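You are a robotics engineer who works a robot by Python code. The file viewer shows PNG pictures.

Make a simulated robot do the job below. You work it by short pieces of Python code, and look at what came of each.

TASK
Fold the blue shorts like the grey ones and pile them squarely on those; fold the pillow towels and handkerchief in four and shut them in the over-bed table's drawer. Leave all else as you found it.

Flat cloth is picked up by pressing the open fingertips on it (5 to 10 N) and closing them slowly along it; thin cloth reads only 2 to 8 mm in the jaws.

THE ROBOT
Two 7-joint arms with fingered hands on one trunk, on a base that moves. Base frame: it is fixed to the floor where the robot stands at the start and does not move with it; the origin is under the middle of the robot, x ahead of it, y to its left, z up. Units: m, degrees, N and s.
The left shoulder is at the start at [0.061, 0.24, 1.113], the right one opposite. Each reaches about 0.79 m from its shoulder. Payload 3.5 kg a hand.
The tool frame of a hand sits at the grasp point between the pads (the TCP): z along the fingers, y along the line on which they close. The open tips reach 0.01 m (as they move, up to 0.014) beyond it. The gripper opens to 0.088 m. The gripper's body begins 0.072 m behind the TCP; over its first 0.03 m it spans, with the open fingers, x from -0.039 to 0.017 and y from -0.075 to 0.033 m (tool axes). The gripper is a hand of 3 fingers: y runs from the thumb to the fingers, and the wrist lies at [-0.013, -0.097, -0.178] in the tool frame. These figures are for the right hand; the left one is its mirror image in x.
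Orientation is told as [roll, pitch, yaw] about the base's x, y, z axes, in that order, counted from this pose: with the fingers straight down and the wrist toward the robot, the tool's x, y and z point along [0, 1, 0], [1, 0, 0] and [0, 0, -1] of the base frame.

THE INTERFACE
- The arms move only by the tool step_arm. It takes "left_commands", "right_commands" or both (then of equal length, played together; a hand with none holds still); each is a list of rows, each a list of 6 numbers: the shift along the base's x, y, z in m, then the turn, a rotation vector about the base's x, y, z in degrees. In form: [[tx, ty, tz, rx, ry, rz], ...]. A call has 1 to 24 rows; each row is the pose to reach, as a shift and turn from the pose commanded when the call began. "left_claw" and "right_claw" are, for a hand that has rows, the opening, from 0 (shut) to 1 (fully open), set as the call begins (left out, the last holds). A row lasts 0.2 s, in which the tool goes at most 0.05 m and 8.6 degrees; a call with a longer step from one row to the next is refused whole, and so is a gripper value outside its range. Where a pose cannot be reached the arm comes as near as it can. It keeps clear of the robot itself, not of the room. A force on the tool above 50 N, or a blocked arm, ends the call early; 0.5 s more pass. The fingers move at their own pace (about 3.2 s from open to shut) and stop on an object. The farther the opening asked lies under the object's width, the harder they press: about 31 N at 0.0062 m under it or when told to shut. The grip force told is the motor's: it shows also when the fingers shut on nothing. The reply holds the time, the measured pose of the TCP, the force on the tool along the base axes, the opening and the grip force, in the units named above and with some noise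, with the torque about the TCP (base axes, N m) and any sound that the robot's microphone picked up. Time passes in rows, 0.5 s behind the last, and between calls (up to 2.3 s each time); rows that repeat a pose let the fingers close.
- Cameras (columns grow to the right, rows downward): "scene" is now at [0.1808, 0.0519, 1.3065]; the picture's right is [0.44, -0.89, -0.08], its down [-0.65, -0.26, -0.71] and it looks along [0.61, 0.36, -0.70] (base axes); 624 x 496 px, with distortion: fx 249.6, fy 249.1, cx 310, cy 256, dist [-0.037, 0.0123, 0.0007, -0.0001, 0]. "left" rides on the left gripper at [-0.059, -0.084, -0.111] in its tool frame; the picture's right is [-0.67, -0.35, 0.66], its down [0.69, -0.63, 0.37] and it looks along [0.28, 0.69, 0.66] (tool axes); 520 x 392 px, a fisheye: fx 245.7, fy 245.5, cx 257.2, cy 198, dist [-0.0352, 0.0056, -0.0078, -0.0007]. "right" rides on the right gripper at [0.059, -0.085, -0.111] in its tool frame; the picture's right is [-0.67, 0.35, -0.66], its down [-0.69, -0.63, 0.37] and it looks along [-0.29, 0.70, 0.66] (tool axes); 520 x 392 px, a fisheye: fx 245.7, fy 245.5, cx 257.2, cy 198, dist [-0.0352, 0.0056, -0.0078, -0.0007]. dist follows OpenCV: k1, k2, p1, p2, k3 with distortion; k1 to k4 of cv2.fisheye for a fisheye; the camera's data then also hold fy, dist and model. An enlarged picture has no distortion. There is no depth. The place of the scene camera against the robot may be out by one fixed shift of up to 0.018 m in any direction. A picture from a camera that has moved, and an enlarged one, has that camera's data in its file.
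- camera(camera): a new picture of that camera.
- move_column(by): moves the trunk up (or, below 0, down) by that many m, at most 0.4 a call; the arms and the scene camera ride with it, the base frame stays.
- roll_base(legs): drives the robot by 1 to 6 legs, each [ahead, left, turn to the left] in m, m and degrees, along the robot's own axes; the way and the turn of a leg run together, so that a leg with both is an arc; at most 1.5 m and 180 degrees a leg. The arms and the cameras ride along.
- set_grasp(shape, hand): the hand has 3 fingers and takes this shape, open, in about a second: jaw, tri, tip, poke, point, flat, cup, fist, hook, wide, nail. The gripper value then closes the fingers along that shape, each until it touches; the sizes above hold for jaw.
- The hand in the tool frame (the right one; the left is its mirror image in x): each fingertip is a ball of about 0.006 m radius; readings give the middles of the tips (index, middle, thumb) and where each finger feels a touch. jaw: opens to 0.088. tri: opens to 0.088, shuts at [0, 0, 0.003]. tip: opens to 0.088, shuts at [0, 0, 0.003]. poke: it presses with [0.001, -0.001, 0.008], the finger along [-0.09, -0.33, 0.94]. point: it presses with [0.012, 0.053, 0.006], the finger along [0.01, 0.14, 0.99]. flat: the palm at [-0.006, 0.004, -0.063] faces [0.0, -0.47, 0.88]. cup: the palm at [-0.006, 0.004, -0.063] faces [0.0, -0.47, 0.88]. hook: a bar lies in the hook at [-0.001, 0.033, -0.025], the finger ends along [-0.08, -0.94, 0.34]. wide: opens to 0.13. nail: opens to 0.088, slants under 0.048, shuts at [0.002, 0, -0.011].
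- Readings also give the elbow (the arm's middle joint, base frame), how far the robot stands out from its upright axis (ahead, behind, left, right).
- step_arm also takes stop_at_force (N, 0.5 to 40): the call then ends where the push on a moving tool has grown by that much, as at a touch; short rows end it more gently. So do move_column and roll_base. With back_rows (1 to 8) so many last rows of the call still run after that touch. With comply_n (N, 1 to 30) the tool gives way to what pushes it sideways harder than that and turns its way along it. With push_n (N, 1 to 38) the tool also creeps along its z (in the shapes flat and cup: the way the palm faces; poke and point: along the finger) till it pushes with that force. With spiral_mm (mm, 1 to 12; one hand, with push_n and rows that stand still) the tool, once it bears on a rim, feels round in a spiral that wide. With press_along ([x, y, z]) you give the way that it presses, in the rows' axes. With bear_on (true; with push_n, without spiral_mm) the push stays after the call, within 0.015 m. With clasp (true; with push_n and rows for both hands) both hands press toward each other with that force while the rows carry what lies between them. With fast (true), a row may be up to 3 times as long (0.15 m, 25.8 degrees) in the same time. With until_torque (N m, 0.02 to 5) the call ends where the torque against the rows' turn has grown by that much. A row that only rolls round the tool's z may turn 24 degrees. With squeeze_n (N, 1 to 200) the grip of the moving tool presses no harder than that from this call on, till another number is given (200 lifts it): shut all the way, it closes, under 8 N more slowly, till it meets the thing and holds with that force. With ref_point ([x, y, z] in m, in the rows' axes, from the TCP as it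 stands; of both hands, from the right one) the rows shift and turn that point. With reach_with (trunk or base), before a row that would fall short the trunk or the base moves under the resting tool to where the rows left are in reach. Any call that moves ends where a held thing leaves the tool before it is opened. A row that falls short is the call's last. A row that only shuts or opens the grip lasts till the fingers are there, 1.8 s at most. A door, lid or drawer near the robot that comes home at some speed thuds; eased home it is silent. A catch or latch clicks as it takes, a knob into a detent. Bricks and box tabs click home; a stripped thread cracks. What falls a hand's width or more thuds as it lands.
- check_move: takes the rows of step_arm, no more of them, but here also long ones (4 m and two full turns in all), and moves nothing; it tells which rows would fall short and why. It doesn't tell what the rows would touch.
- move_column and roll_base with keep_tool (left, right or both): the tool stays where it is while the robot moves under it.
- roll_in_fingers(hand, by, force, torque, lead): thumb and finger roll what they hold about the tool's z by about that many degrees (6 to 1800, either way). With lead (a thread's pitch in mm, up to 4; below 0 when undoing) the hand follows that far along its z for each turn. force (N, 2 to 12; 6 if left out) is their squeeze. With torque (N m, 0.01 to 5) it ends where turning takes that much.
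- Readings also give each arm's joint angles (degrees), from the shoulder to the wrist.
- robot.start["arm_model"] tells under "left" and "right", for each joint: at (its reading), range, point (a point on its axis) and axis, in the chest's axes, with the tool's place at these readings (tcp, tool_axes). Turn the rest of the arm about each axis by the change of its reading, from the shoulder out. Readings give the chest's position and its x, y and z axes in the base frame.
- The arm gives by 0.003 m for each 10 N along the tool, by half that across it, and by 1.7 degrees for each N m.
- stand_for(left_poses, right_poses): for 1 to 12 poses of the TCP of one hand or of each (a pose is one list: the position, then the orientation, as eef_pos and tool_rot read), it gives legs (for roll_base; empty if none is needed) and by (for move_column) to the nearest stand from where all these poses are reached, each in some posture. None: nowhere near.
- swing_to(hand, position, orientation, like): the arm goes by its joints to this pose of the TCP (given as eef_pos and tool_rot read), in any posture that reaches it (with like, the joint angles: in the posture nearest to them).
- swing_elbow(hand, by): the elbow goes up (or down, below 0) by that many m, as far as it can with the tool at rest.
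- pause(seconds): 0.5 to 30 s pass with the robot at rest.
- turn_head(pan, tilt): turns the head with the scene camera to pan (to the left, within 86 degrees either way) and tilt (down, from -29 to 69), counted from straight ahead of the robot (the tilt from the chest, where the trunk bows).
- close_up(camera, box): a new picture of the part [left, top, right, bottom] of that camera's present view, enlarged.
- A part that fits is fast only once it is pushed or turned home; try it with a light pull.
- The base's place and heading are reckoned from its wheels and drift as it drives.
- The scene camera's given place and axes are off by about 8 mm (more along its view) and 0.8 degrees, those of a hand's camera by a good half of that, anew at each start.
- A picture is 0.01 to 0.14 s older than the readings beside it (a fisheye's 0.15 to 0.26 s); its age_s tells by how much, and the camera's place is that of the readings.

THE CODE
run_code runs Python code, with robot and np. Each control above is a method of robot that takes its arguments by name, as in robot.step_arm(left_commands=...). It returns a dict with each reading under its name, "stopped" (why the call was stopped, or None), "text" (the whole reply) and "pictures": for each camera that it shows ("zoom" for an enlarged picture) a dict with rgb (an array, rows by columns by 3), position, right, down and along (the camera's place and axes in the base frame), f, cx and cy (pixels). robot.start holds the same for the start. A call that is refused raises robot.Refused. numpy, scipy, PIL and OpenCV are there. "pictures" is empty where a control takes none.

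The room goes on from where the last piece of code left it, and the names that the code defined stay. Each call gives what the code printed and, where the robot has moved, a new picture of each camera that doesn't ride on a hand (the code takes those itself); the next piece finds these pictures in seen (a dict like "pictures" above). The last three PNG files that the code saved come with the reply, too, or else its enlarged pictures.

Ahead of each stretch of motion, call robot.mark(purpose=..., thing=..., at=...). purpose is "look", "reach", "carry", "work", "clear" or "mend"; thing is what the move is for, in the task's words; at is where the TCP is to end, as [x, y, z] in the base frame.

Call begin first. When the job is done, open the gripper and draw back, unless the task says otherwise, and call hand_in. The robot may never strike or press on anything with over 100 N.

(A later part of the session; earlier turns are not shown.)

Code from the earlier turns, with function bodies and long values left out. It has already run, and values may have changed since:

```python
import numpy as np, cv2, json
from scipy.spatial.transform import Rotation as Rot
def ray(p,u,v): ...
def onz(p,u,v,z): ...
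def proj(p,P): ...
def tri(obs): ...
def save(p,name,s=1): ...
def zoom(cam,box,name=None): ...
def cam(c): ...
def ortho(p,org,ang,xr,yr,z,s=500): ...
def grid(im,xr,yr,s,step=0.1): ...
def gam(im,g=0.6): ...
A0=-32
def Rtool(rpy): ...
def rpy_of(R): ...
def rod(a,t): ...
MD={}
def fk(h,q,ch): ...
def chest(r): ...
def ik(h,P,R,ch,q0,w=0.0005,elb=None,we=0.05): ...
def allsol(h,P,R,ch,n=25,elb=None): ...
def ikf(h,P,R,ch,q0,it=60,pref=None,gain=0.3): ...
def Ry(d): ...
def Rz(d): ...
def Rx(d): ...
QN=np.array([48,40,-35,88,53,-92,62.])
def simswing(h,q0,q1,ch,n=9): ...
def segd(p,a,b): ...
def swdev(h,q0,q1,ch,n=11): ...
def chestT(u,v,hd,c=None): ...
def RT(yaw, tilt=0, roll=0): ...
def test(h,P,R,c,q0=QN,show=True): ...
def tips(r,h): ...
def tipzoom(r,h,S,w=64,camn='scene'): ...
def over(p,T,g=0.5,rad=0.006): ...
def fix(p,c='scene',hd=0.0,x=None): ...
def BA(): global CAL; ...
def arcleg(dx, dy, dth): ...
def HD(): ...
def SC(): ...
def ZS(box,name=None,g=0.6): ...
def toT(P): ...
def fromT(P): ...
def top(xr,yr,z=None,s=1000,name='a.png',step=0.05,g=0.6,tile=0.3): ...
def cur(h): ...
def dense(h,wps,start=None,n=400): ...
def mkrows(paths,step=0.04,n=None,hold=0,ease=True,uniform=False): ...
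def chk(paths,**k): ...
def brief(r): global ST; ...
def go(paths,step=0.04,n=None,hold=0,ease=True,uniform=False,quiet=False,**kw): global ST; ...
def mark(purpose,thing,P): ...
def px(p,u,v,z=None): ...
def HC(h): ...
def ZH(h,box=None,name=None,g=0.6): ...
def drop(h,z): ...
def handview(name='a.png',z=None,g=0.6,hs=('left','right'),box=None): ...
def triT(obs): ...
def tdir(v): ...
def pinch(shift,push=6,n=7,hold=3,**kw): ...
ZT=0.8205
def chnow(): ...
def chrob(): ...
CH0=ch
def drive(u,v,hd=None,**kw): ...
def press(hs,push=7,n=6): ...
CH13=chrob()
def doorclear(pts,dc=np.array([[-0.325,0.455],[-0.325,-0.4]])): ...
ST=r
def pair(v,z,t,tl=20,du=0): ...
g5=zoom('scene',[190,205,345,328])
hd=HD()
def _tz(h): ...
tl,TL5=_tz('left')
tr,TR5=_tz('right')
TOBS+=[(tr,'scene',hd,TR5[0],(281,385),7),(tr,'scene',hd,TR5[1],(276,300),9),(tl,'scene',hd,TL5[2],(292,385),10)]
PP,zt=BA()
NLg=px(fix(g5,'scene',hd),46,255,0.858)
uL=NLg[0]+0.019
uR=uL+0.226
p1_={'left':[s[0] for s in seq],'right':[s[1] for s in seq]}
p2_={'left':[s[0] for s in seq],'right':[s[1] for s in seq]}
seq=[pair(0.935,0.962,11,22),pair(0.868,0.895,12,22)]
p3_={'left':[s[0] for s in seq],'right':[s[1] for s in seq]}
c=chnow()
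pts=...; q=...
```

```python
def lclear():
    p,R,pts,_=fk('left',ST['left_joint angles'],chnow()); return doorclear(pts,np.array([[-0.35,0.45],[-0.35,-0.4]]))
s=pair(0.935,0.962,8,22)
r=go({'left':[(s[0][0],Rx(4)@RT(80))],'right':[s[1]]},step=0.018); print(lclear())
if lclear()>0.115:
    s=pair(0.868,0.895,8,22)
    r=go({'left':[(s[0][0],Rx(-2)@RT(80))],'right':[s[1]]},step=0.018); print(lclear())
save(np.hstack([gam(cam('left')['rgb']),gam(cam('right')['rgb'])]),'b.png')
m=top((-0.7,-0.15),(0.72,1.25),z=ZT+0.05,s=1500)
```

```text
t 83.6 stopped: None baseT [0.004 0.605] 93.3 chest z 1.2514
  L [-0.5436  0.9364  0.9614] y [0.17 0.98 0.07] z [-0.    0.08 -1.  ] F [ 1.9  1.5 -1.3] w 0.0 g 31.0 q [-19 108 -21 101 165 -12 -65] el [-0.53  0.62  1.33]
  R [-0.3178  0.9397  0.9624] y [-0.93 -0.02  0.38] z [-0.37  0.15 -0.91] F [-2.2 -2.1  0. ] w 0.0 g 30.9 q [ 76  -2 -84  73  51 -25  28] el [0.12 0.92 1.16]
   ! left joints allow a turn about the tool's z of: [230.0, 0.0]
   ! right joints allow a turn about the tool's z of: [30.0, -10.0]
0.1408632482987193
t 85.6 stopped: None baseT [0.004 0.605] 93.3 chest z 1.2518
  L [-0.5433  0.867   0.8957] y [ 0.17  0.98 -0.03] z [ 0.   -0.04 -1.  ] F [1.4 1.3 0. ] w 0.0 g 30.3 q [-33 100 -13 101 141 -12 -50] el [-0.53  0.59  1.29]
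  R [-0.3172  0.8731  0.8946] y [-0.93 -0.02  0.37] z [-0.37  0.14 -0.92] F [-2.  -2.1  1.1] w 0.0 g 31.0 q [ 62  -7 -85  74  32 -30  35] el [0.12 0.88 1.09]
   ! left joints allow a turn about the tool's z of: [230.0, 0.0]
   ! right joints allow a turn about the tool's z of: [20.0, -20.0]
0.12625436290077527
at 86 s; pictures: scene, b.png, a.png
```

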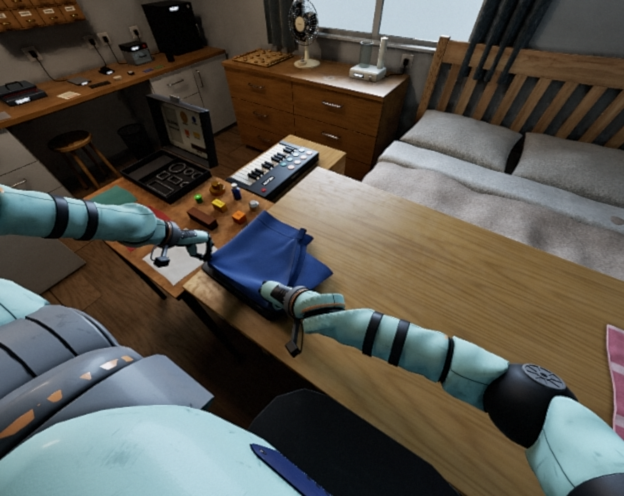

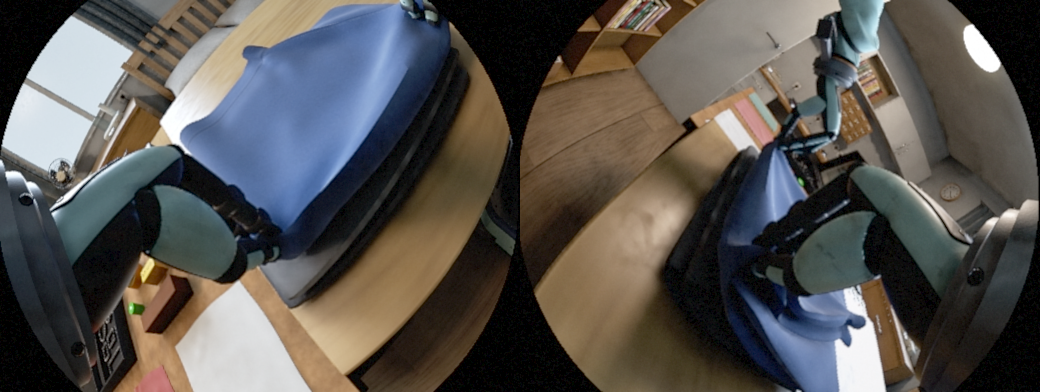

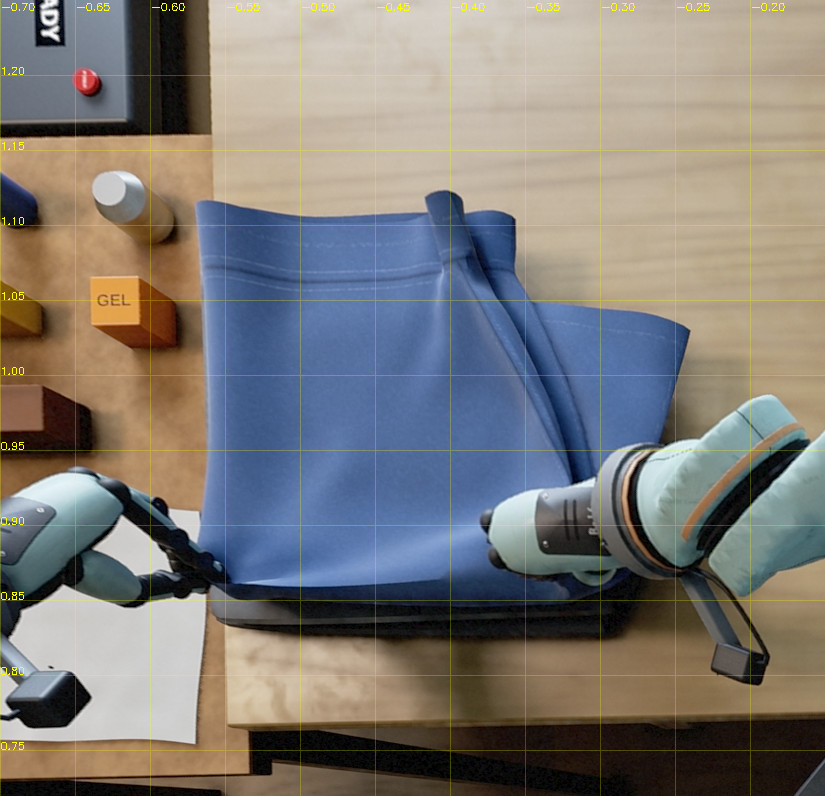

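```python
PL_,RL=cur('left'); PR_,RR=cur('right')
r=go({'left':[(PL_+[-0.004,-0.013,-0.009],None)],'right':[(PR_+[-0.003,-0.011,-0.007],None)]},n=3,quiet=True)
PL_,RL=cur('left'); PR_,RR=cur('right')
mark('clear','blue shorts',PR_+[0.05,0.03,0.07])
pth={'left':[(PL_+[0,-0.001,0],None),(PL_+[-0.003,-0.002,0.001],None),(PL_+[-0.018,-0.002,0.012],None),(PL_+[-0.025,0.008,0.045],None),(PL_+[-0.02,0.05,0.09],None)],
     'right':[(PR_+[0.001,0,0],None),(PR_+[0.004,0,0.001],None),(PR_+[0.022,-0.001,0.006],None),(PR_+[0.045,0.004,0.03],None),(PR_+[0.055,0.03,0.075],None)]}
if chk(pth,n=12,uniform=True,ease=False):
    r=go(pth,n=12,uniform=True,ease=False,left_claw=0.36,right_claw=0.36)
save(np.hstack([gam(cam('left')['rgb']),gam(cam('right')['rgb'])]),'b.png')
m=top((-0.7,-0.15),(0.72,1.25),z=ZT+0.05,s=1500)
ZS([190,195,350,325],'c.png')
```

```text
every row is in reach
t 90.8 stopped: None baseT [0.004 0.605] 93.3 chest z 1.2514
  L [-0.5671  0.9051  0.9756] y [ 0.18  0.98 -0.04] z [ 0.01 -0.04 -1.  ] F [-1.5 -0.6 -1.3] w 0.033 g 0.1 q [-48  98  18  97 132 -32 -29] el [-0.53  0.58  1.3 ]
  R [-0.2651  0.8938  0.9617] y [-0.93 -0.02  0.37] z [-0.37  0.14 -0.92] F [-0.3 -1.5  0. ] w 0.0335 g 0.0 q [ 67   7 -81  93  41 -38  38] el [0.18 0.92 1.12]
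   ! left joints allow a turn about the tool's z of: [100.0, -10.0]
   ! right joints allow a turn about the tool's z of: [50.0, -30.0]
at 91 s; pictures: scene, b.png, a.png, c.png
```

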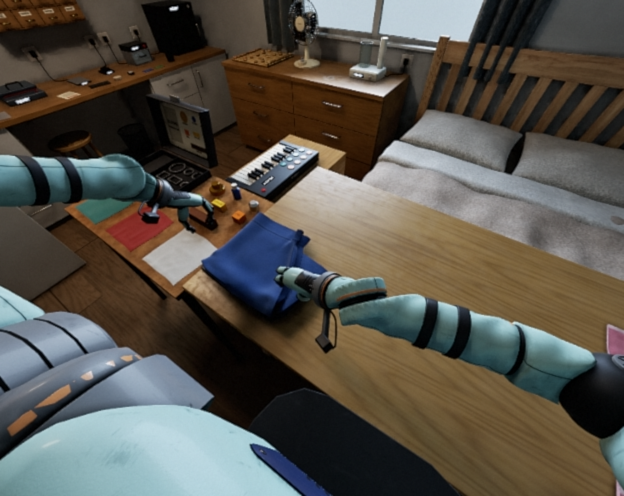

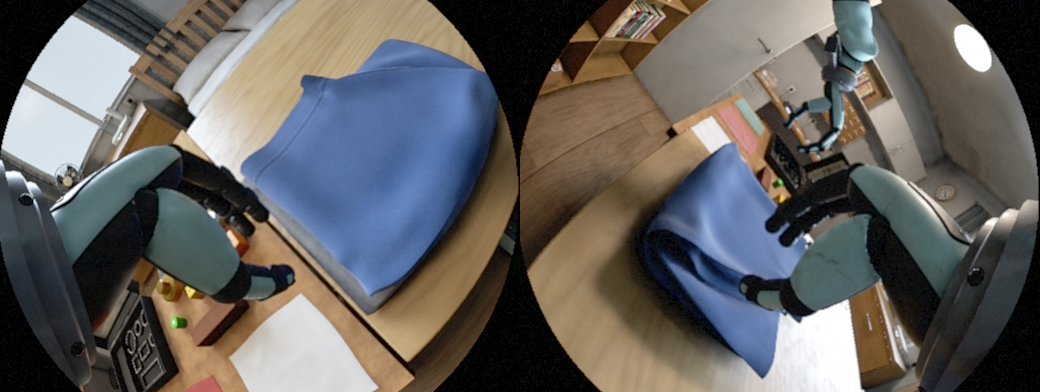

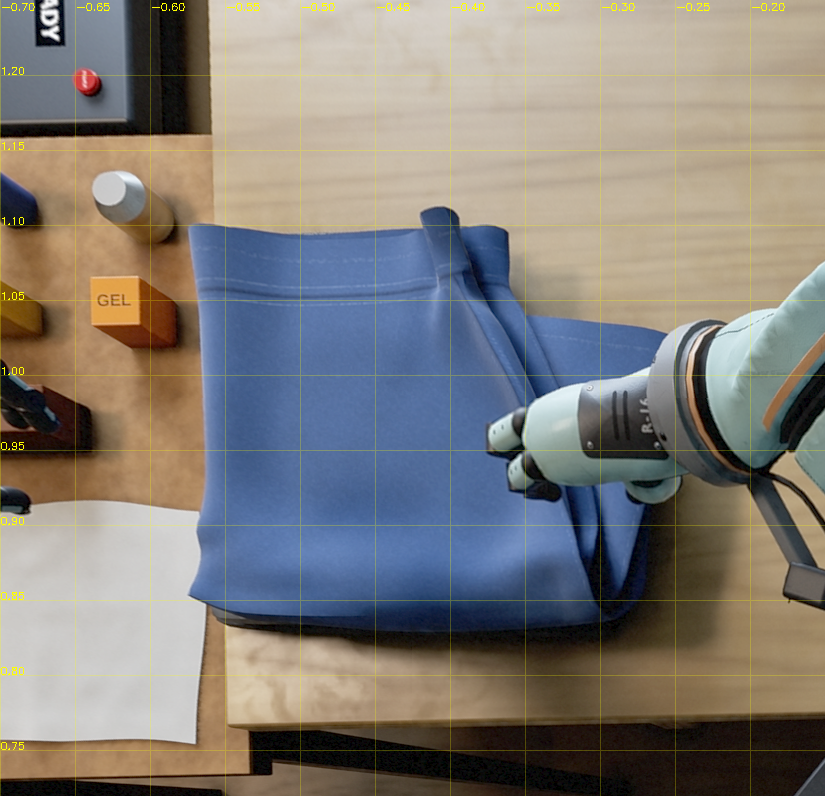

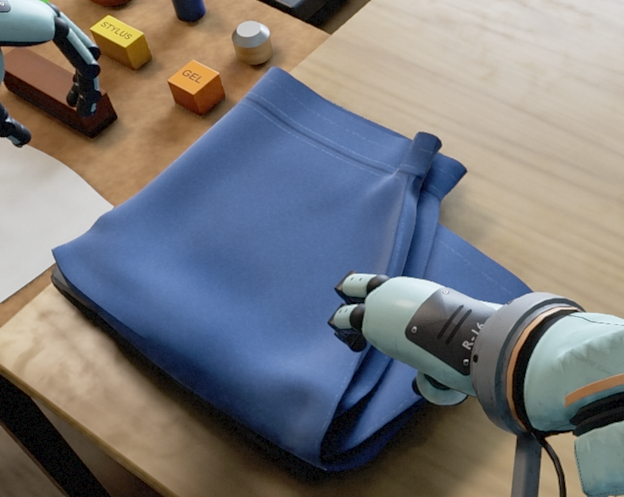

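```python
Za=ZS([280,215,330,255],'a.png'); Zb=ZH('left',[275,50,355,130],'b.png'); Zc=ZH('right',[200,250,340,390],'c.png')
```

```text
at 91 s; pictures: a.png, b.png, c.png
```

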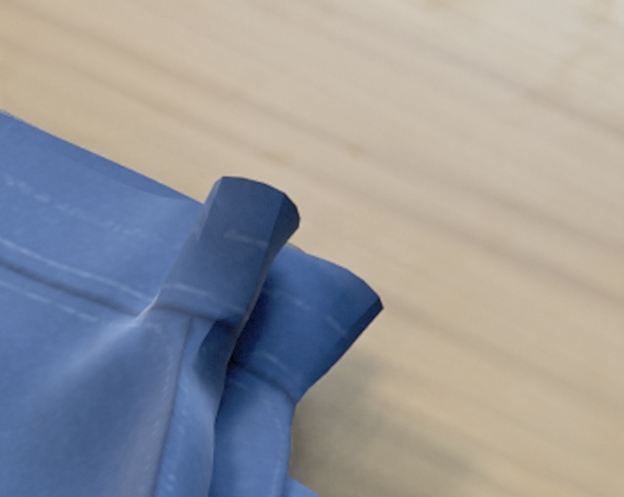

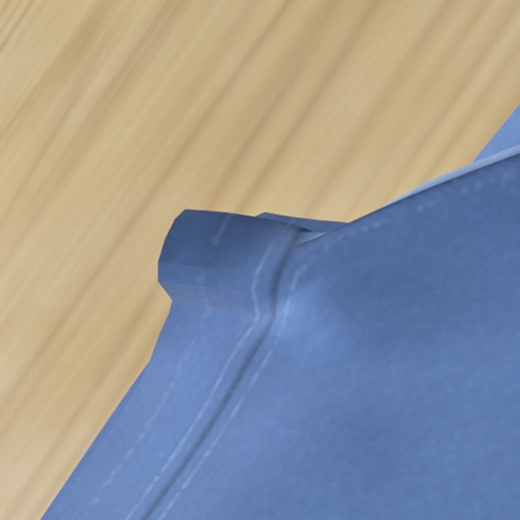

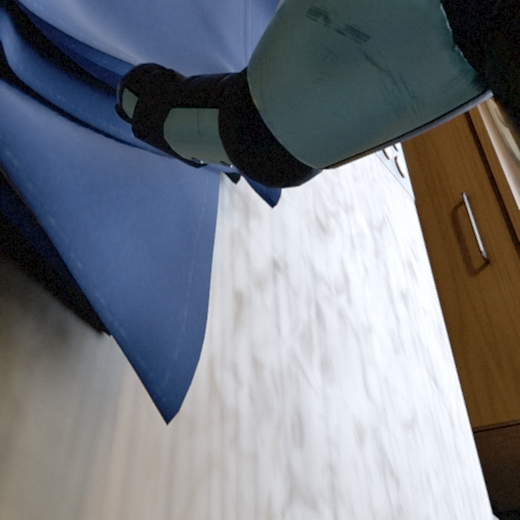

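```python
def rel(x,y,z):
    b=ST['robot x, y, heading']; B=toT(b[:2]); h=b[2]-A0
    return np.r_[B+Rz(h)[:2,:2]@np.array([x,y]),z]
def hdT(): return HD()-A0
def elbow_ok():
    for h in ('left','right'):
        print(h,'elbow',toT(ST[h+'_elbow']).round(2))
h0=hdT()
pth={'left':[([-0.42,1.02,1.01],RT(75)),(rel(0.44,0.17,1.0),RT(h0-15))],'right':[([-0.05,0.98,1.0],RT(150,10)),(rel(0.45,-0.25,1.0),RT(h0+20))]}
if chk(pth):
    mark('reach','pink pillow towel',[0.69,1.08,0.86])
    r=go(pth,left_claw=0.45,right_claw=0.45)
    r=robot.turn_head(pan=-12,tilt=52); ST=r
    r=drive(0.30,0.592,79)
    m=top((0.3,1.0),(0.75,1.5),s=1250)
```

```text
every row is in reach
t 95.1 stopped: None baseT [0.004 0.605] 93.3 chest z 1.2512
  L [-0.1911  1.0337  1.001 ] y [ 0.2   0.98 -0.  ] z [ 0. -0. -1.] F [-0.8 -0.8  0.1] w 0.039 g 0.1 q [ 43  58 -45 126  68 -91  80] el [-0.47  0.79  1.15]
  R [0.2291 1.0681 1.    ] y [-0.4   0.92  0.  ] z [-0.  0. -1.] F [-0.5 -0.8  0.2] w 0.0398 g 0.1 q [ 56  80 -66 122  69 -56  64] el [0.5  0.81 1.25]
   ! left joints allow a turn about the tool's z of: [290.0, -50.0]
   ! right joints allow a turn about the tool's z of: [70.0, -150.0]
t 99.2 stopped: None baseT [0.299 0.59 ] 78.7 chest z 1.2512
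  L [0.2209 1.0544 1.001 ] y [ 0.44  0.9  -0.  ] z [-0. -0. -1.] F [-1.3 -0.1  0.7] w 0.039 g 0.1 q [ 43  58 -45 126  68 -91  80] el [-0.11  0.89  1.15]
  R [0.6363 0.9832 0.9997] y [-0.16  0.99  0.  ] z [-0.  0. -1.] F [-0.2 -0.5 -0.6] w 0.0398 g 0.1 q [ 56  80 -66 122  69 -56  64] el [0.83 0.67 1.25]
at 99 s; pictures: scene, a.png
```

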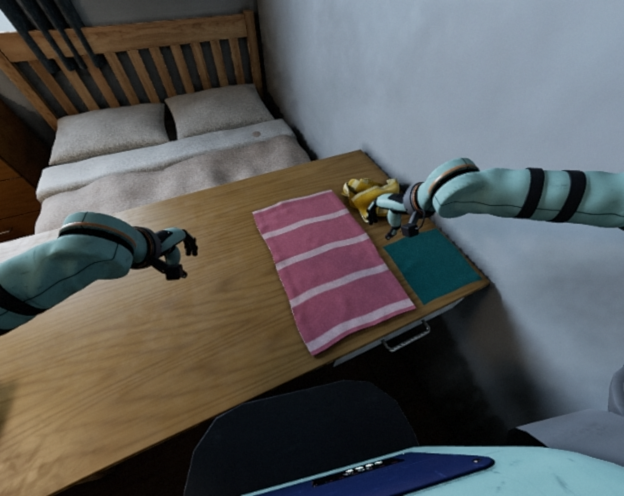

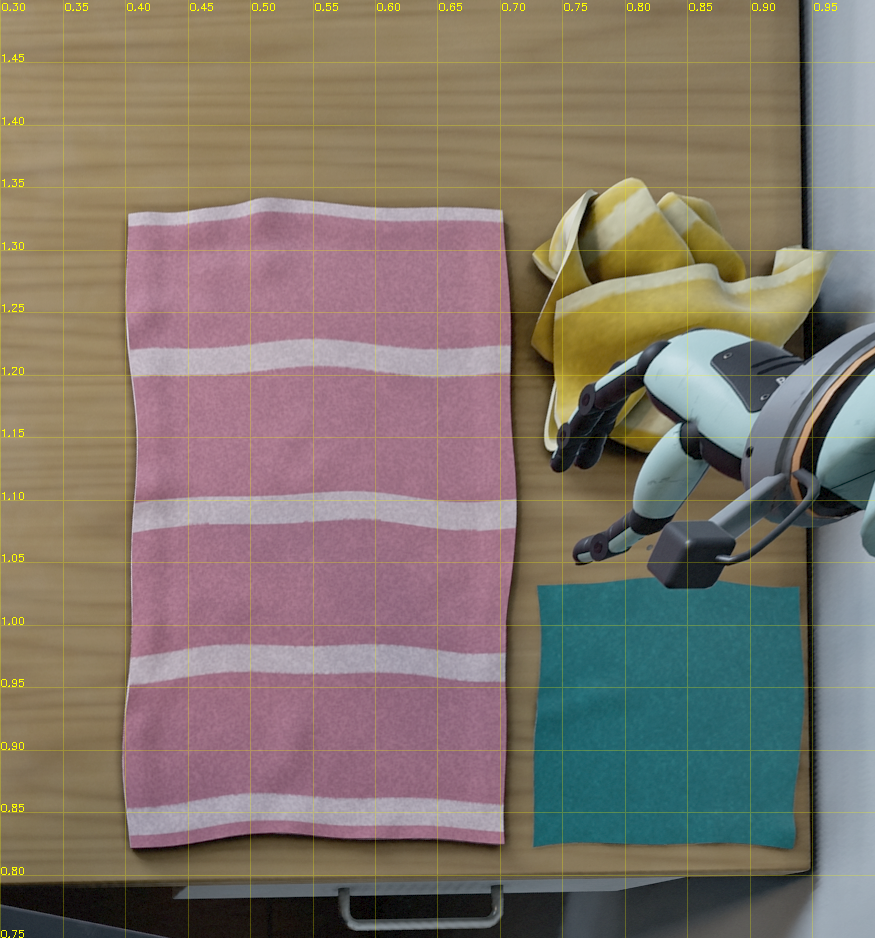

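```python
def elbow_range(h,P,R,c=None):
    c=chnow() if c is None else c
    sg=1 if h=='left' else -1
    S=c[0]+c[1]@np.array([0.045,0.237*sg,0.01]); W=np.array(P)+R@np.array([0.013*sg,-0.097,-0.178])
    d=np.linalg.norm(W-S); ax=(W-S)/d; a=(0.3025**2-0.2873**2+d*d)/(2*d); rad=np.sqrt(max(0.3025**2-a*a,0)); C=S+a*ax
    return round(d,3),(C-rad*np.sqrt(1-ax**2)).round(2),(C+rad*np.sqrt(1-ax**2)).round(2)
RL=RT(82); RR=RT(95)
for P in ([0.66,1.03,0.95],[0.69,1.08,0.83],[0.66,1.08,0.95],[0.58,1.1,1.1]): print(elbow_range('right',P,RR))
pth={'left':[([0.37,1.072,0.93],RT(76)),([0.428,1.076,0.86],RL)],'right':[([0.675,1.055,0.93],RT(96)),([0.69,1.0795,0.86],RR)]}
if chk({'left':pth['left']+[([0.428,1.076,0.824],None)],'right':pth['right']+[([0.69,1.0795,0.824],None)]}):
    r=go(pth)
    HV=handview('b.png',z=ZT+0.009)
```

```text
(np.float64(0.408), array([0.42, 0.66, 0.99]), array([0.82, 0.86, 1.39]))
(np.float64(0.51), array([0.49, 0.7 , 1.  ]), array([0.77, 0.87, 1.26]))
(np.float64(0.453), array([0.44, 0.71, 1.01]), array([0.8 , 0.87, 1.37]))
(np.float64(0.435), array([0.38, 0.77, 1.07]), array([0.77, 0.83, 1.47]))
every row is in reach
t 101.4 stopped: None baseT [0.299 0.59 ] 78.7 chest z 1.2518
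  L [0.4264 1.0758 0.8594] y [0.14 0.99 0.  ] z [ 0.  0. -1.] F [-0.4  0.5  0.6] w 0.039 g 0.1 q [ 53  12 -64  78  41 -92 104] el [0.12 0.91 1.07]
  R [0.6892 1.0798 0.8599] y [-0.09  1.    0.  ] z [ 0.  0. -1.] F [-0.4 -1.4 -0.5] w 0.0398 g 0.1 q [ 51  57 -70  81  65 -38  42] el [0.79 0.73 1.16]
   ! left joints allow a turn about the tool's z of: [120.0, -60.0]
   ! right joints allow a turn about the tool's z of: [130.0, 0.0]
at 101 s; pictures: scene, b.png
```

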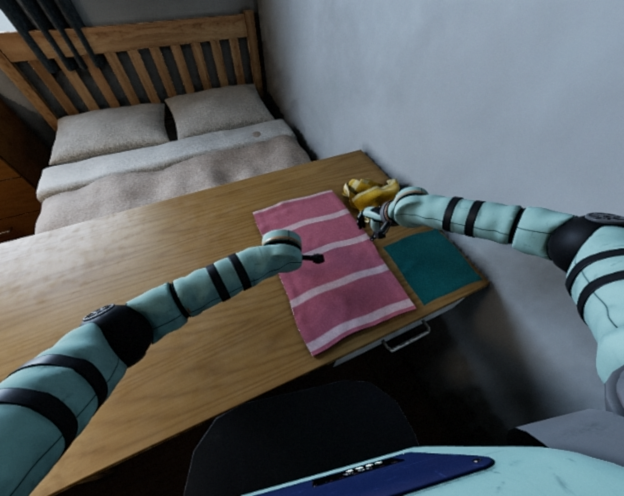

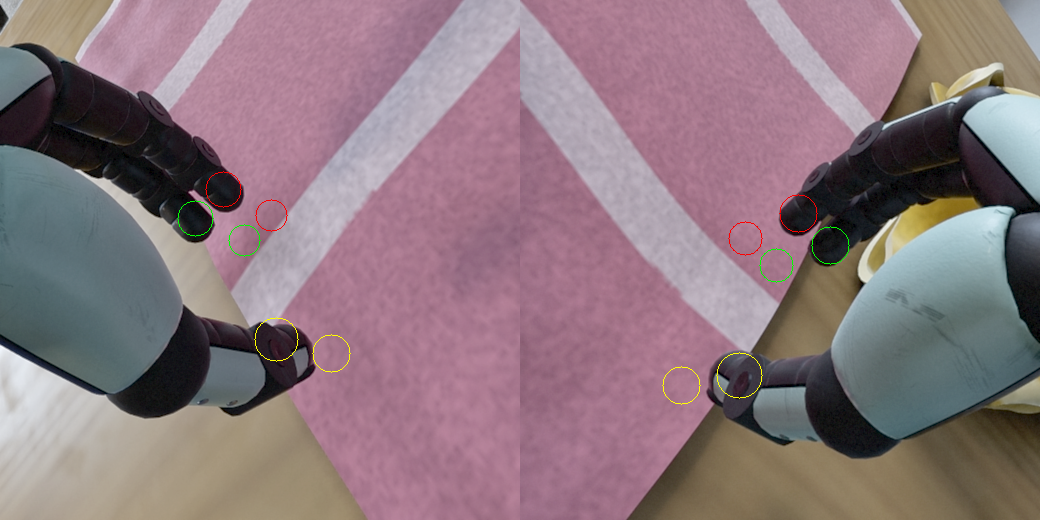

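```python
zc=ZT+0.003
print([px(HV[0],*p,zc).round(3) for p in ((283,315),(375,190),(243,272),(232,293))]); print([px(HV[1],*p,zc).round(3) for p in ((160,290),(230,347),(258,303))])
```

```text
[array([0.414, 1.073, 0.824]), array([0.466, 1.08 , 0.824]), array([0.411, 1.098, 0.824]), array([0.403, 1.096, 0.824])]
[array([0.676, 1.078, 0.824]), array([0.707, 1.081, 0.824]), array([0.708, 1.101, 0.824])]
at 101 s; pictures: none, as the robot has not moved
```

```python
r=go({'left':[([0.427,1.076,0.838],RL)],'right':[([0.688,1.080,0.838],RR)]},n=3,quiet=True)
r=press(['left','right'],n=6)
mark('work','pink pillow towel: pinch the middle line',[0.688,1.08,0.832])
r=pinch({'left':[0,0,0],'right':[0,0,0]},push=7,n=7,hold=2)
print(ST['left_fingertips'],ST['right_fingertips'])
HV=handview('b.png')
m=top((0.3,1.0),(0.75,1.5),s=1250)
```

```text
t 104.8 stopped: None baseT [0.299 0.59 ] 78.7 chest z 1.2519
  L [0.4273 1.0758 0.8327] y [0.14 0.99 0.  ] z [ 0.  0. -1.] F [-0.6  0.1  5.1] w 0.0405 g 0.0 q [ 52  10 -66  72  38 -87 103] el [0.13 0.9  1.06]
  R [0.6864 1.0806 0.8322] y [-0.08  1.    0.  ] z [ 0.  0. -1.] F [-0.5 -1.8  7.8] w 0.0387 g 0.1 q [ 50  54 -70  76  62 -35  41] el [0.78 0.74 1.14]
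   ! left_mean force: [-1.09, 0.16, 2.4]
   ! right_mean force: [-0.82, -1.03, 4.03]
   ! left joints allow a turn about the tool's z of: [60.0, -50.0]
   ! right joints allow a turn about the tool's z of: [120.0, 0.0]
left [[0.4365, 1.1012, 0.83], [0.4221, 1.1026, 0.8305], [0.4236, 1.0496, 0.8309]]
right [[0.6795, 1.1049, 0.8296], [0.6933, 1.1062, 0.8294], [0.6894, 1.053, 0.8289]]
t 108.8 stopped: None baseT [0.299 0.59 ] 78.7 chest z 1.2519
  L [0.4283 1.0764 0.8336] y [0.14 0.99 0.  ] z [ 0.  0. -1.] F [-0.1 -0.4  7.7] w 0.0 g 31.5 q [ 52  10 -66  72  38 -86 103] el [0.13 0.9  1.06]
  R [0.6856 1.0801 0.8325] y [-0.09  1.    0.  ] z [-0.  0. -1.] F [-1.  -1.1  7.1] w 0.0 g 30.9 q [ 50  54 -70  76  62 -36  41] el [0.78 0.74 1.14]
   ! left_mean force: [-0.12, 0.89, 6.91]
   ! right_mean force: [-1.75, -0.31, 6.72]
   ! left joints allow a turn about the tool's z of: [60.0, -50.0]
   ! right joints allow a turn about the tool's z of: [120.0, 0.0]
[[-0.0067, 0.0028, 0.0043], [0.0081, 0.0043, 0.0041], [0.0002, -0.0091, 0.0042]] [[0.005, 0.0016, 0.0029], [-0.0096, 0.002, 0.0035], [-0.0006, -0.0091, 0.0044]]
at 109 s; pictures: scene, b.png, a.png
```

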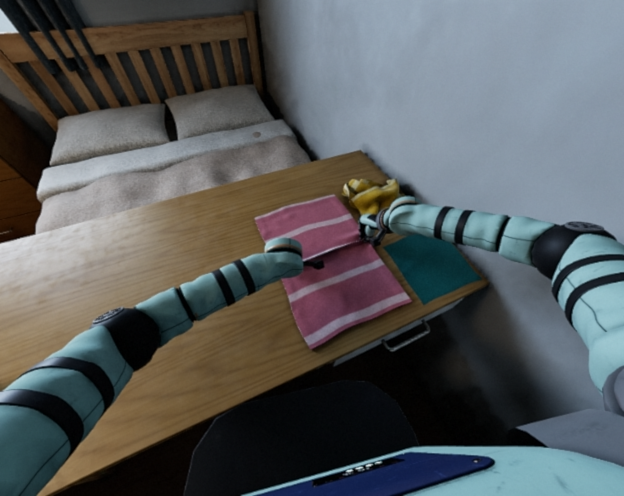

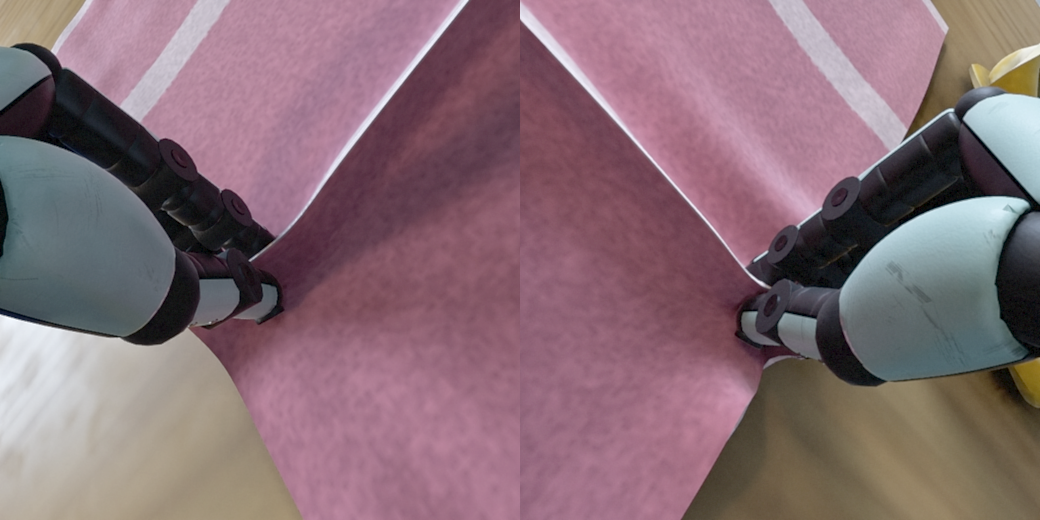

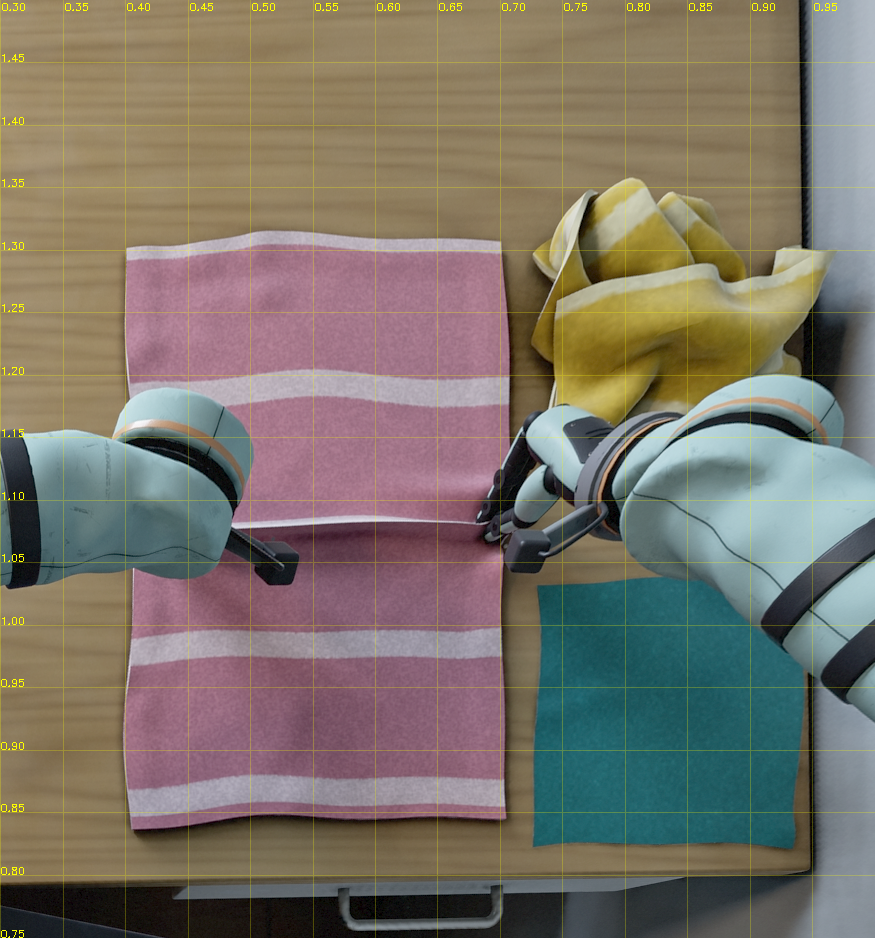

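```python
def CHz(dz):
    s=dz/0.13; p=CH0[0]*(1-s)+CH13[0]*s
    return (p,Ry(10.2*(1-s)+2.76*s))
def mgof(h,P,R,c,q0=None):
    best=-99
    for q in ([QN,np.array([70,60,-70,100,90,-50,20.])] if q0 is None else [q0]):
        q,e,a,pts=ikf(h,np.array(P,float),R,c,q,it=35)
        mg=np.minimum(q-MD[h]['rg'][:,0],MD[h]['rg'][:,1]-q).min() if (e<0.003 and a<1.5) else -1000*e-a
        best=max(best,mg)
    return int(best)
def ev(a): return np.array([np.cos(np.radians(a)),np.sin(np.radians(a)),0])
for dz in (0.13,0.07):
  c=chestT(0.299,0.59,78.7,CHz(dz))
  for phi,C in ((20,(0.38,1.05)),(20,(0.30,1.06)),(30,(0.36,1.06)),(30,(0.30,1.06)),(12,(0.33,1.05))):
    e=ev(90+phi); l=ev(phi); C=np.array([*C,0.]); Z=np.array([0,0,1.])
    s=C+0.15*e+1.08*Z; f=C-0.105*e+0.845*Z
    o=[mgof('left',s-0.13*l,RT(75+phi,20),c),mgof('right',s+0.13*l,RT(92+phi,25),c),mgof('left',f-0.13*l,RT(65+phi*0.6,0),c),mgof('right',f+0.13*l,RT(95+phi,10),c)]
    o2=[mgof('left',C+0.115*e+0.83*Z,RT(85+phi),c),mgof('right',C-0.115*e+0.83*Z,RT(95+phi),c),mgof('left',C+0.1*e+1.0*Z,RT(85+phi),c),mgof('right',C-0.1*e+1.0*Z,RT(105+phi),c)]
    print(dz,phi,C[:2],o,o2)
```

```text
0.13 20 [0.38 1.05] [25, 58, 21, 39] [38, 33, 38, 18]
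0.13 20 [0.3  1.06] [23, 46, 14, 40] [50, 40, 43, 26]
0.13 30 [0.36 1.06] [21, 48, 23, 50] [40, 38, 27, 24]
0.13 30 [0.3  1.06] [17, 40, 15, 48] [49, 41, 29, 28]
0.13 12 [0.33 1.05] [27, 55, 15, 32] [46, 36, 49, 20]
0.07 20 [0.38 1.05] [20, 63, 9, 26] [46, 20, 32, 11]
0.07 20 [0.3  1.06] [17, 52, 1, 26] [50, 28, 37, 19]
0.07 30 [0.36 1.06] [16, 55, 11, 36] [38, 25, 22, 18]
0.07 30 [0.3  1.06] [11, 47, 3, 35] [41, 29, 24, 21]
0.07 12 [0.33 1.05] [22, 57, 2, 19] [54, 24, 43, 14]
at 109 s; pictures: none, as the robot has not moved
```

```python
Z=np.array([0,0,1.])
PL_,RL=cur('left'); PR_,RR=cur('right'); half=np.linalg.norm((PR_-PL_)[:2])/2+0.001; print(half)
phi=30; e=ev(90+phi); l=ev(phi); C=np.array([0.385,1.055,0])
def duo(c,ph,hw,fl,fr,t=0):
    l=ev(ph); Rt=Rot.from_rotvec(l*t,degrees=True).as_matrix()
    return (c-hw*l,Rt@RT(fl)),(c+hw*l,Rt@RT(fr))
def duopath(seq): return {'left':[s[0] for s in seq],'right':[s[1] for s in seq]}
M=(PL_+PR_)/2; M[2]=0
seq=[duo(M+0.93*Z,1,half,82,95,0),duo(M+[-0.02,0.02,1.05],6,half,85,100,8),duo(np.array([0.42,1.17,1.095]),19,half,96,112,16),duo(C+0.19*e+1.075*Z,phi,half,105,122,22)]
pA=duopath(seq)
seq2=[duo(C+0.12*e+1.04*Z,phi,half,104,122,20),duo(C+0.01*e+0.945*Z,phi,half,96,123,14),duo(C-0.105*e+0.842*Z,phi,half,90,124,8)]
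pB=duopath(seq2)
ok=chk(pA,uniform=True); chk({h:pA[h]+pB[h] for h in pA},uniform=True,ease=False,step=0.05)
if ok:
    mark('work','pink pillow towel: fold in half',seq2[-1][1][0])
    r=go(pA,uniform=True,step=0.03)
    save(np.hstack([gam(cam('left')['rgb']),gam(cam('right')['rgb'])]),'b.png')
```

```text
0.12967622157959102
every row is in reach
Traceback (most recent call last):
  File "code57", line 14, in <module>
    ok=chk(pA,uniform=True); chk({h:pA[h]+pB[h] for h in pA},uniform=True,ease=False,step=0.05)
                             ~~~^^^^^^^^^^^^^^^^^^^^^^^^^^^^^^^^^^^^^^^^^^^^^^^^^^^^^^^^^^^^^^^
  File "code19", line 42, in chk
    r=robot.check_move(**mkrows(paths,**k)); t=r['text']
                         ~~~~~~^^^^^^^^^^^
  File "code19", line 39, in mkrows
    raise ValueError('too long')
ValueError: too long
at 109 s; pictures: scene
```

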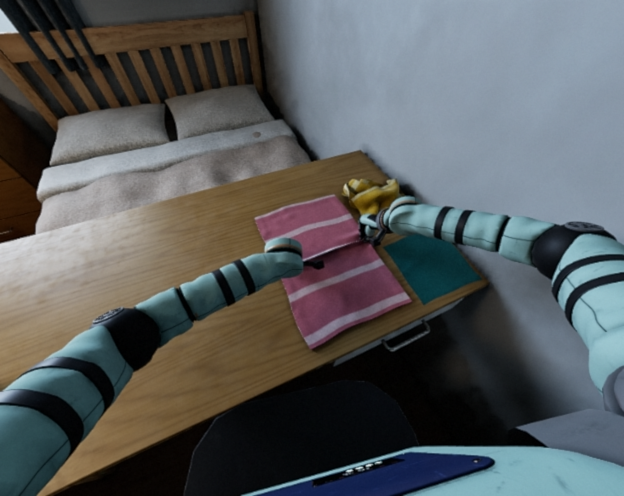

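```python
def chkw(paths):
    a={}
    for h,w in paths.items():
        P0,R0=cur(h); rows=[]; Rl=R0
        for P,R in w:
            Rl=Rl if R is None else R
            rows.append(np.r_[Rz(A0)@(np.array(P)-P0),Rz(A0)@Rot.from_matrix(Rl@R0.T).as_rotvec(degrees=True)].round(5).tolist())
        a[h+'_commands']=rows
    t=robot.check_move(**a)['text']; print('\n'.join(x for x in t.split('\n') if 'fingertips' not in x)); return 'every row is in reach' in t
def both(name='b.png',g=0.6): save(np.hstack([gam(cam('left')['rgb'],g),gam(cam('right')['rgb'],g)]),name)
if chkw({h:pA[h]+pB[h] for h in pA}):
    mark('work','pink pillow towel: fold in half',seq2[-1][1][0])
    r=go(pA,uniform=True,step=0.03); both()
```

```text
every row is in reach
t 113.6 stopped: None baseT [0.299 0.59 ] 78.7 chest z 1.251
  L [0.1745 1.1563 1.072 ] y [-0.23  0.91  0.36] z [-0.18  0.32 -0.93] F [ 4.1  1.2 -0.6] w 0.0 g 31.2 q [  46   42  -37  116   54 -135  117] el [-0.04  0.91  1.11]
  R [0.3996 1.2856 1.0717] y [-0.49  0.79  0.37] z [-0.18  0.32 -0.93] F [-4.2 -3.5  1.8] w 0.0 g 30.9 q [ 81  16 -57  38  92 -37  -6] el [0.58 0.88 1.21]
   ! left joints allow a turn about the tool's z of: [330.0, -80.0]
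   ! right joints allow a turn about the tool's z of: [0.0, 0.0]
at 114 s; pictures: scene, b.png
```

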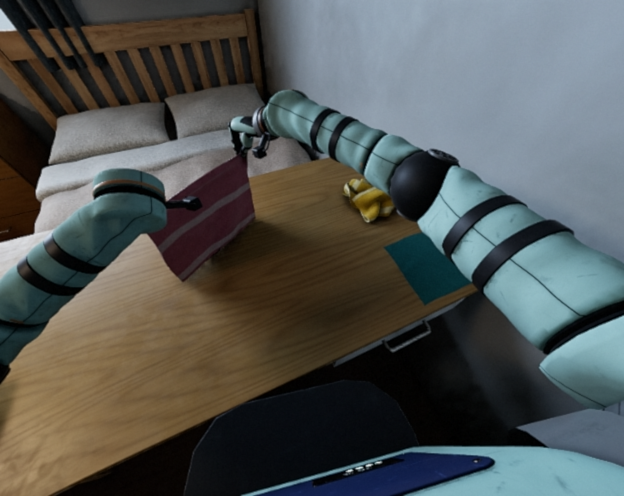

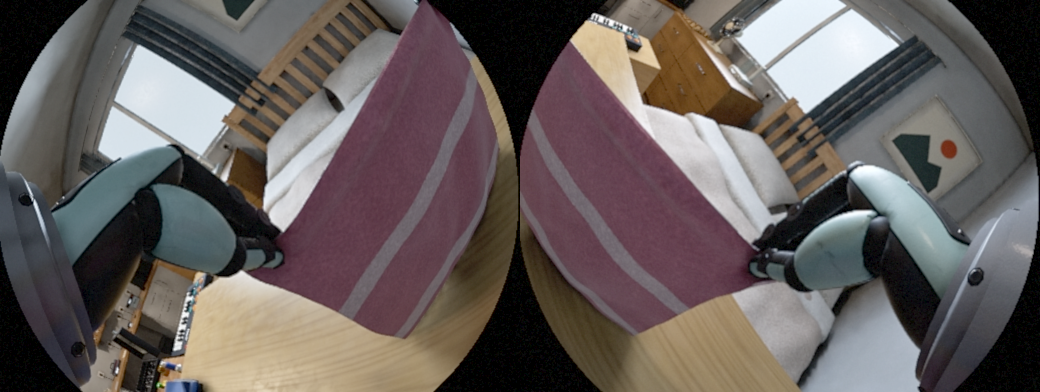

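```python
half-=0.0015
seq2=[duo(C+0.12*e+1.04*Z,phi,half,104,122,20),duo(C+0.01*e+0.945*Z,phi,half,98,123,16),duo(C-0.105*e+0.842*Z,phi,half,94,124,12)]
pB=duopath(seq2)
if chkw(pB):
    r=go(pB,step=0.02); both()
    m=top((0.1,0.75),(0.75,1.35),s=1300)
```

```text
every row is in reach
t 120.5 stopped: None baseT [0.299 0.59 ] 78.7 chest z 1.2514
  L [0.3295 0.8983 0.8429] y [-0.06  0.98  0.2 ] z [-0.11  0.19 -0.98] F [-0.9  1.8  1.9] w 0.0 g 31.0 q [  24   15  -75  111   29 -140  140] el [0.06 0.79 0.98]
  R [0.5514 1.0266 0.8425] y [-0.55  0.81  0.21] z [-0.11  0.19 -0.98] F [-3.3 -1.5  1. ] w 0.0 g 31.2 q [ 40  54 -66  96  52 -24  22] el [0.78 0.7  1.11]
   ! left joints allow a turn about the tool's z of: [190.0, -40.0]
   ! right joints allow a turn about the tool's z of: [110.0, -10.0]
at 120 s; pictures: scene, b.png, a.png
```

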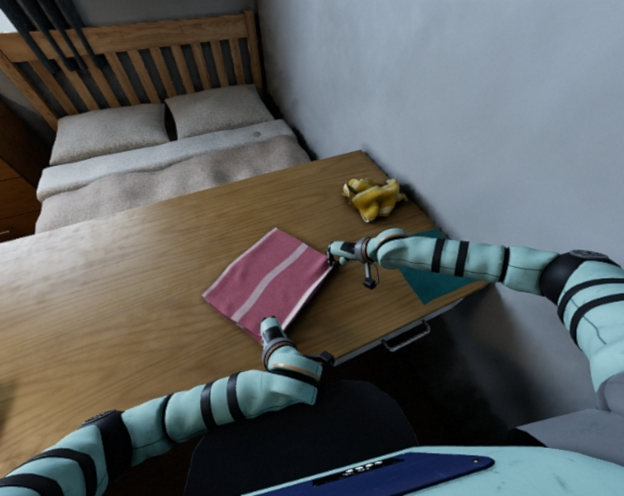

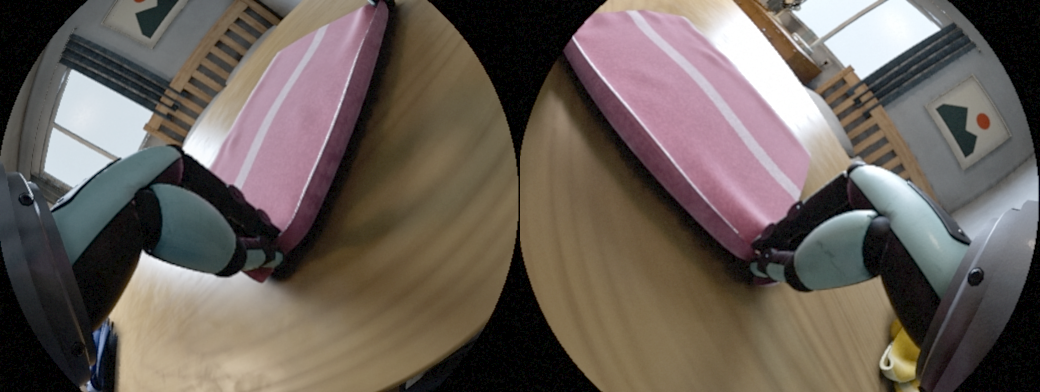

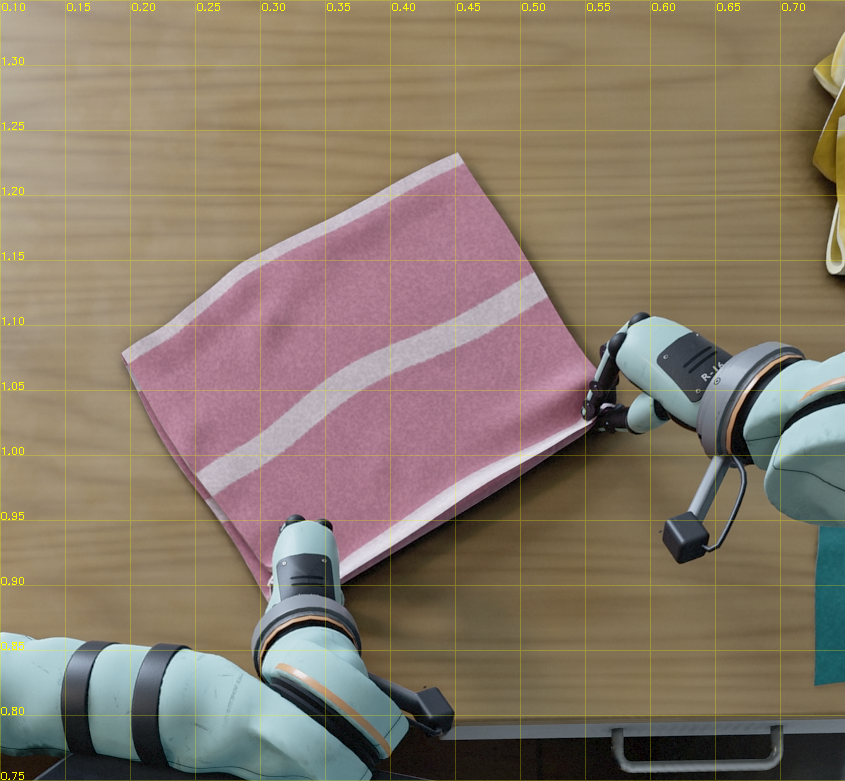

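```python
PL_,RL=cur('left'); PR_,RR=cur('right')
mark('clear','pink pillow towel',PR_+[0.0,-0.02,0.08])
def rl(P): return [(P-0.002*e,None),(P-0.005*e+0.002*Z,None),(P-0.012*e+0.018*Z,None),(P-0.012*e+0.045*Z,None)]
pth={'left':rl(PL_)+[(PL_+[-0.03,0.035,0.085],RT(92,6))],'right':rl(PR_)+[(PR_+[0.0,-0.02,0.08],RT(124,6))]}
if chkw(pth):
    r=go(pth,n=10,uniform=True,ease=False,left_claw=0.45,right_claw=0.45); both()
    m=top((0.1,0.75),(0.75,1.35),s=1300)
```

```text
every row is in reach
t 124.4 stopped: None baseT [0.299 0.59 ] 78.7 chest z 1.2516
  L [0.2984 0.9347 0.9266] y [-0.03  0.99  0.1 ] z [-0.   0.1 -1. ] F [-0.  -0.5 -1.3] w 0.0398 g 0.0 q [  22   20  -56  129   40 -143  125] el [0.03 0.79 0.98]
  R [0.5511 1.0079 0.9213] y [-0.55  0.83  0.1 ] z [-0.06  0.09 -0.99] F [-0.6 -0.6  0.3] w 0.0403 g 0.1 q [ 48  63 -65 110  64 -41  31] el [0.8  0.71 1.17]
   ! left joints allow a turn about the tool's z of: [350.0, -30.0]
   ! right joints allow a turn about the tool's z of: [110.0, -10.0]
at 124 s; pictures: scene, b.png, a.png
```

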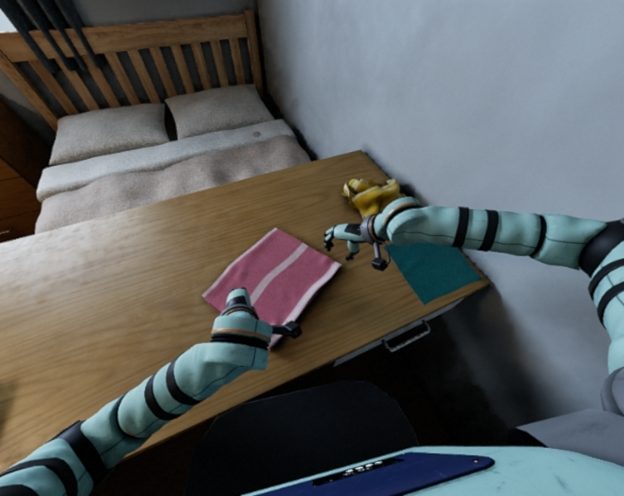

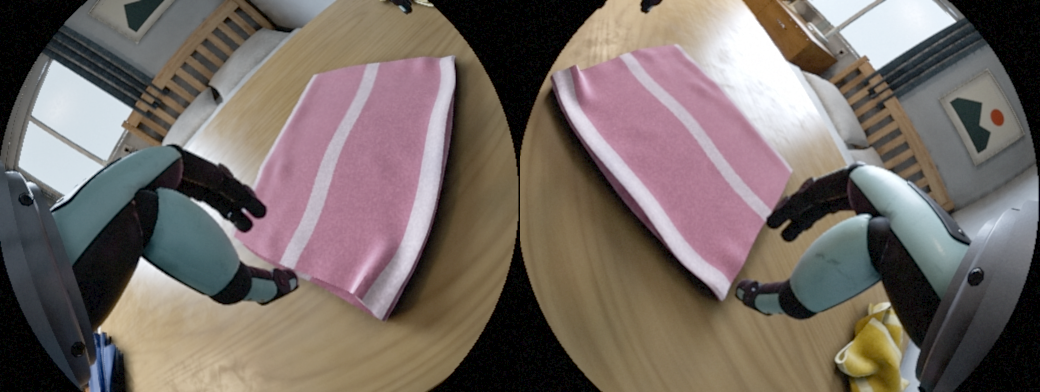

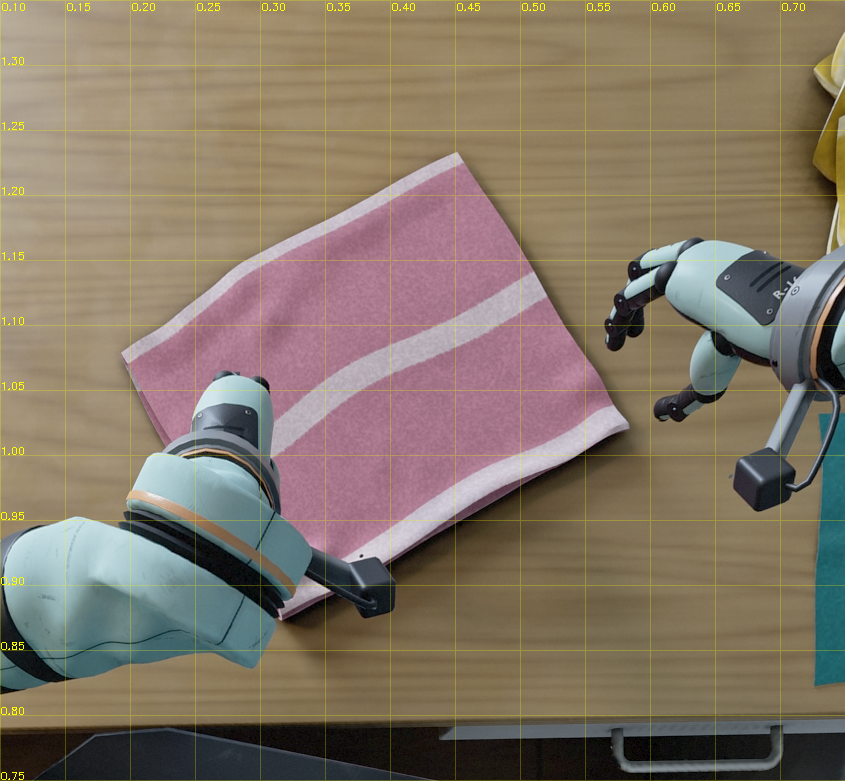

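```python
Ef=np.array([0.321,1.162,0]); En=np.array([0.449,0.948,0]); d=(Ef-En)/np.linalg.norm(Ef-En); print(np.degrees(np.arctan2(d[1],d[0])))
GL=Ef-0.012*d; GR=En+0.012*d
RL=RT(118,-6); RR=RT(121,7)
pth={'left':[([0.305,1.06,0.92],RT(106,0)),(GL+0.862*Z,RL)],'right':[([0.48,0.975,0.91],RT(122,7)),(GR+0.865*Z,RR)]}
if chkw({'left':pth['left']+[(GL+0.825*Z,None)],'right':pth['right']+[(GR+0.825*Z,None)]}):
    mark('reach','pink pillow towel: ends of the second fold line',GL+0.833*Z)
    r=go(pth,left_claw=0.4,right_claw=0.42)
    HV=handview('b.png',z=ZT+0.008)
```

```text
120.88494533072863
every row is in reach
t 127.0 stopped: None baseT [0.299 0.59 ] 78.7 chest z 1.2514
  L [0.3282 1.1507 0.8625] y [-0.47  0.88 -0.1 ] z [ 0.05 -0.09 -0.99] F [-1.4 -0.2 -0.6] w 0.0355 g 0.0 q [  50   11  -44   65   44 -108  120] el [0.12 0.9  1.06]
  R [0.4437 0.9578 0.8655] y [-0.52  0.85  0.12] z [-0.06  0.1  -0.99] F [-0.9  0.3 -0.1] w 0.0377 g 0.0 q [ 36  45 -64 116  37 -58  55] el [0.75 0.7  1.07]
   ! left joints allow a turn about the tool's z of: [130.0, -40.0]
   ! right joints allow a turn about the tool's z of: [90.0, -40.0]
at 127 s; pictures: scene, b.png
```

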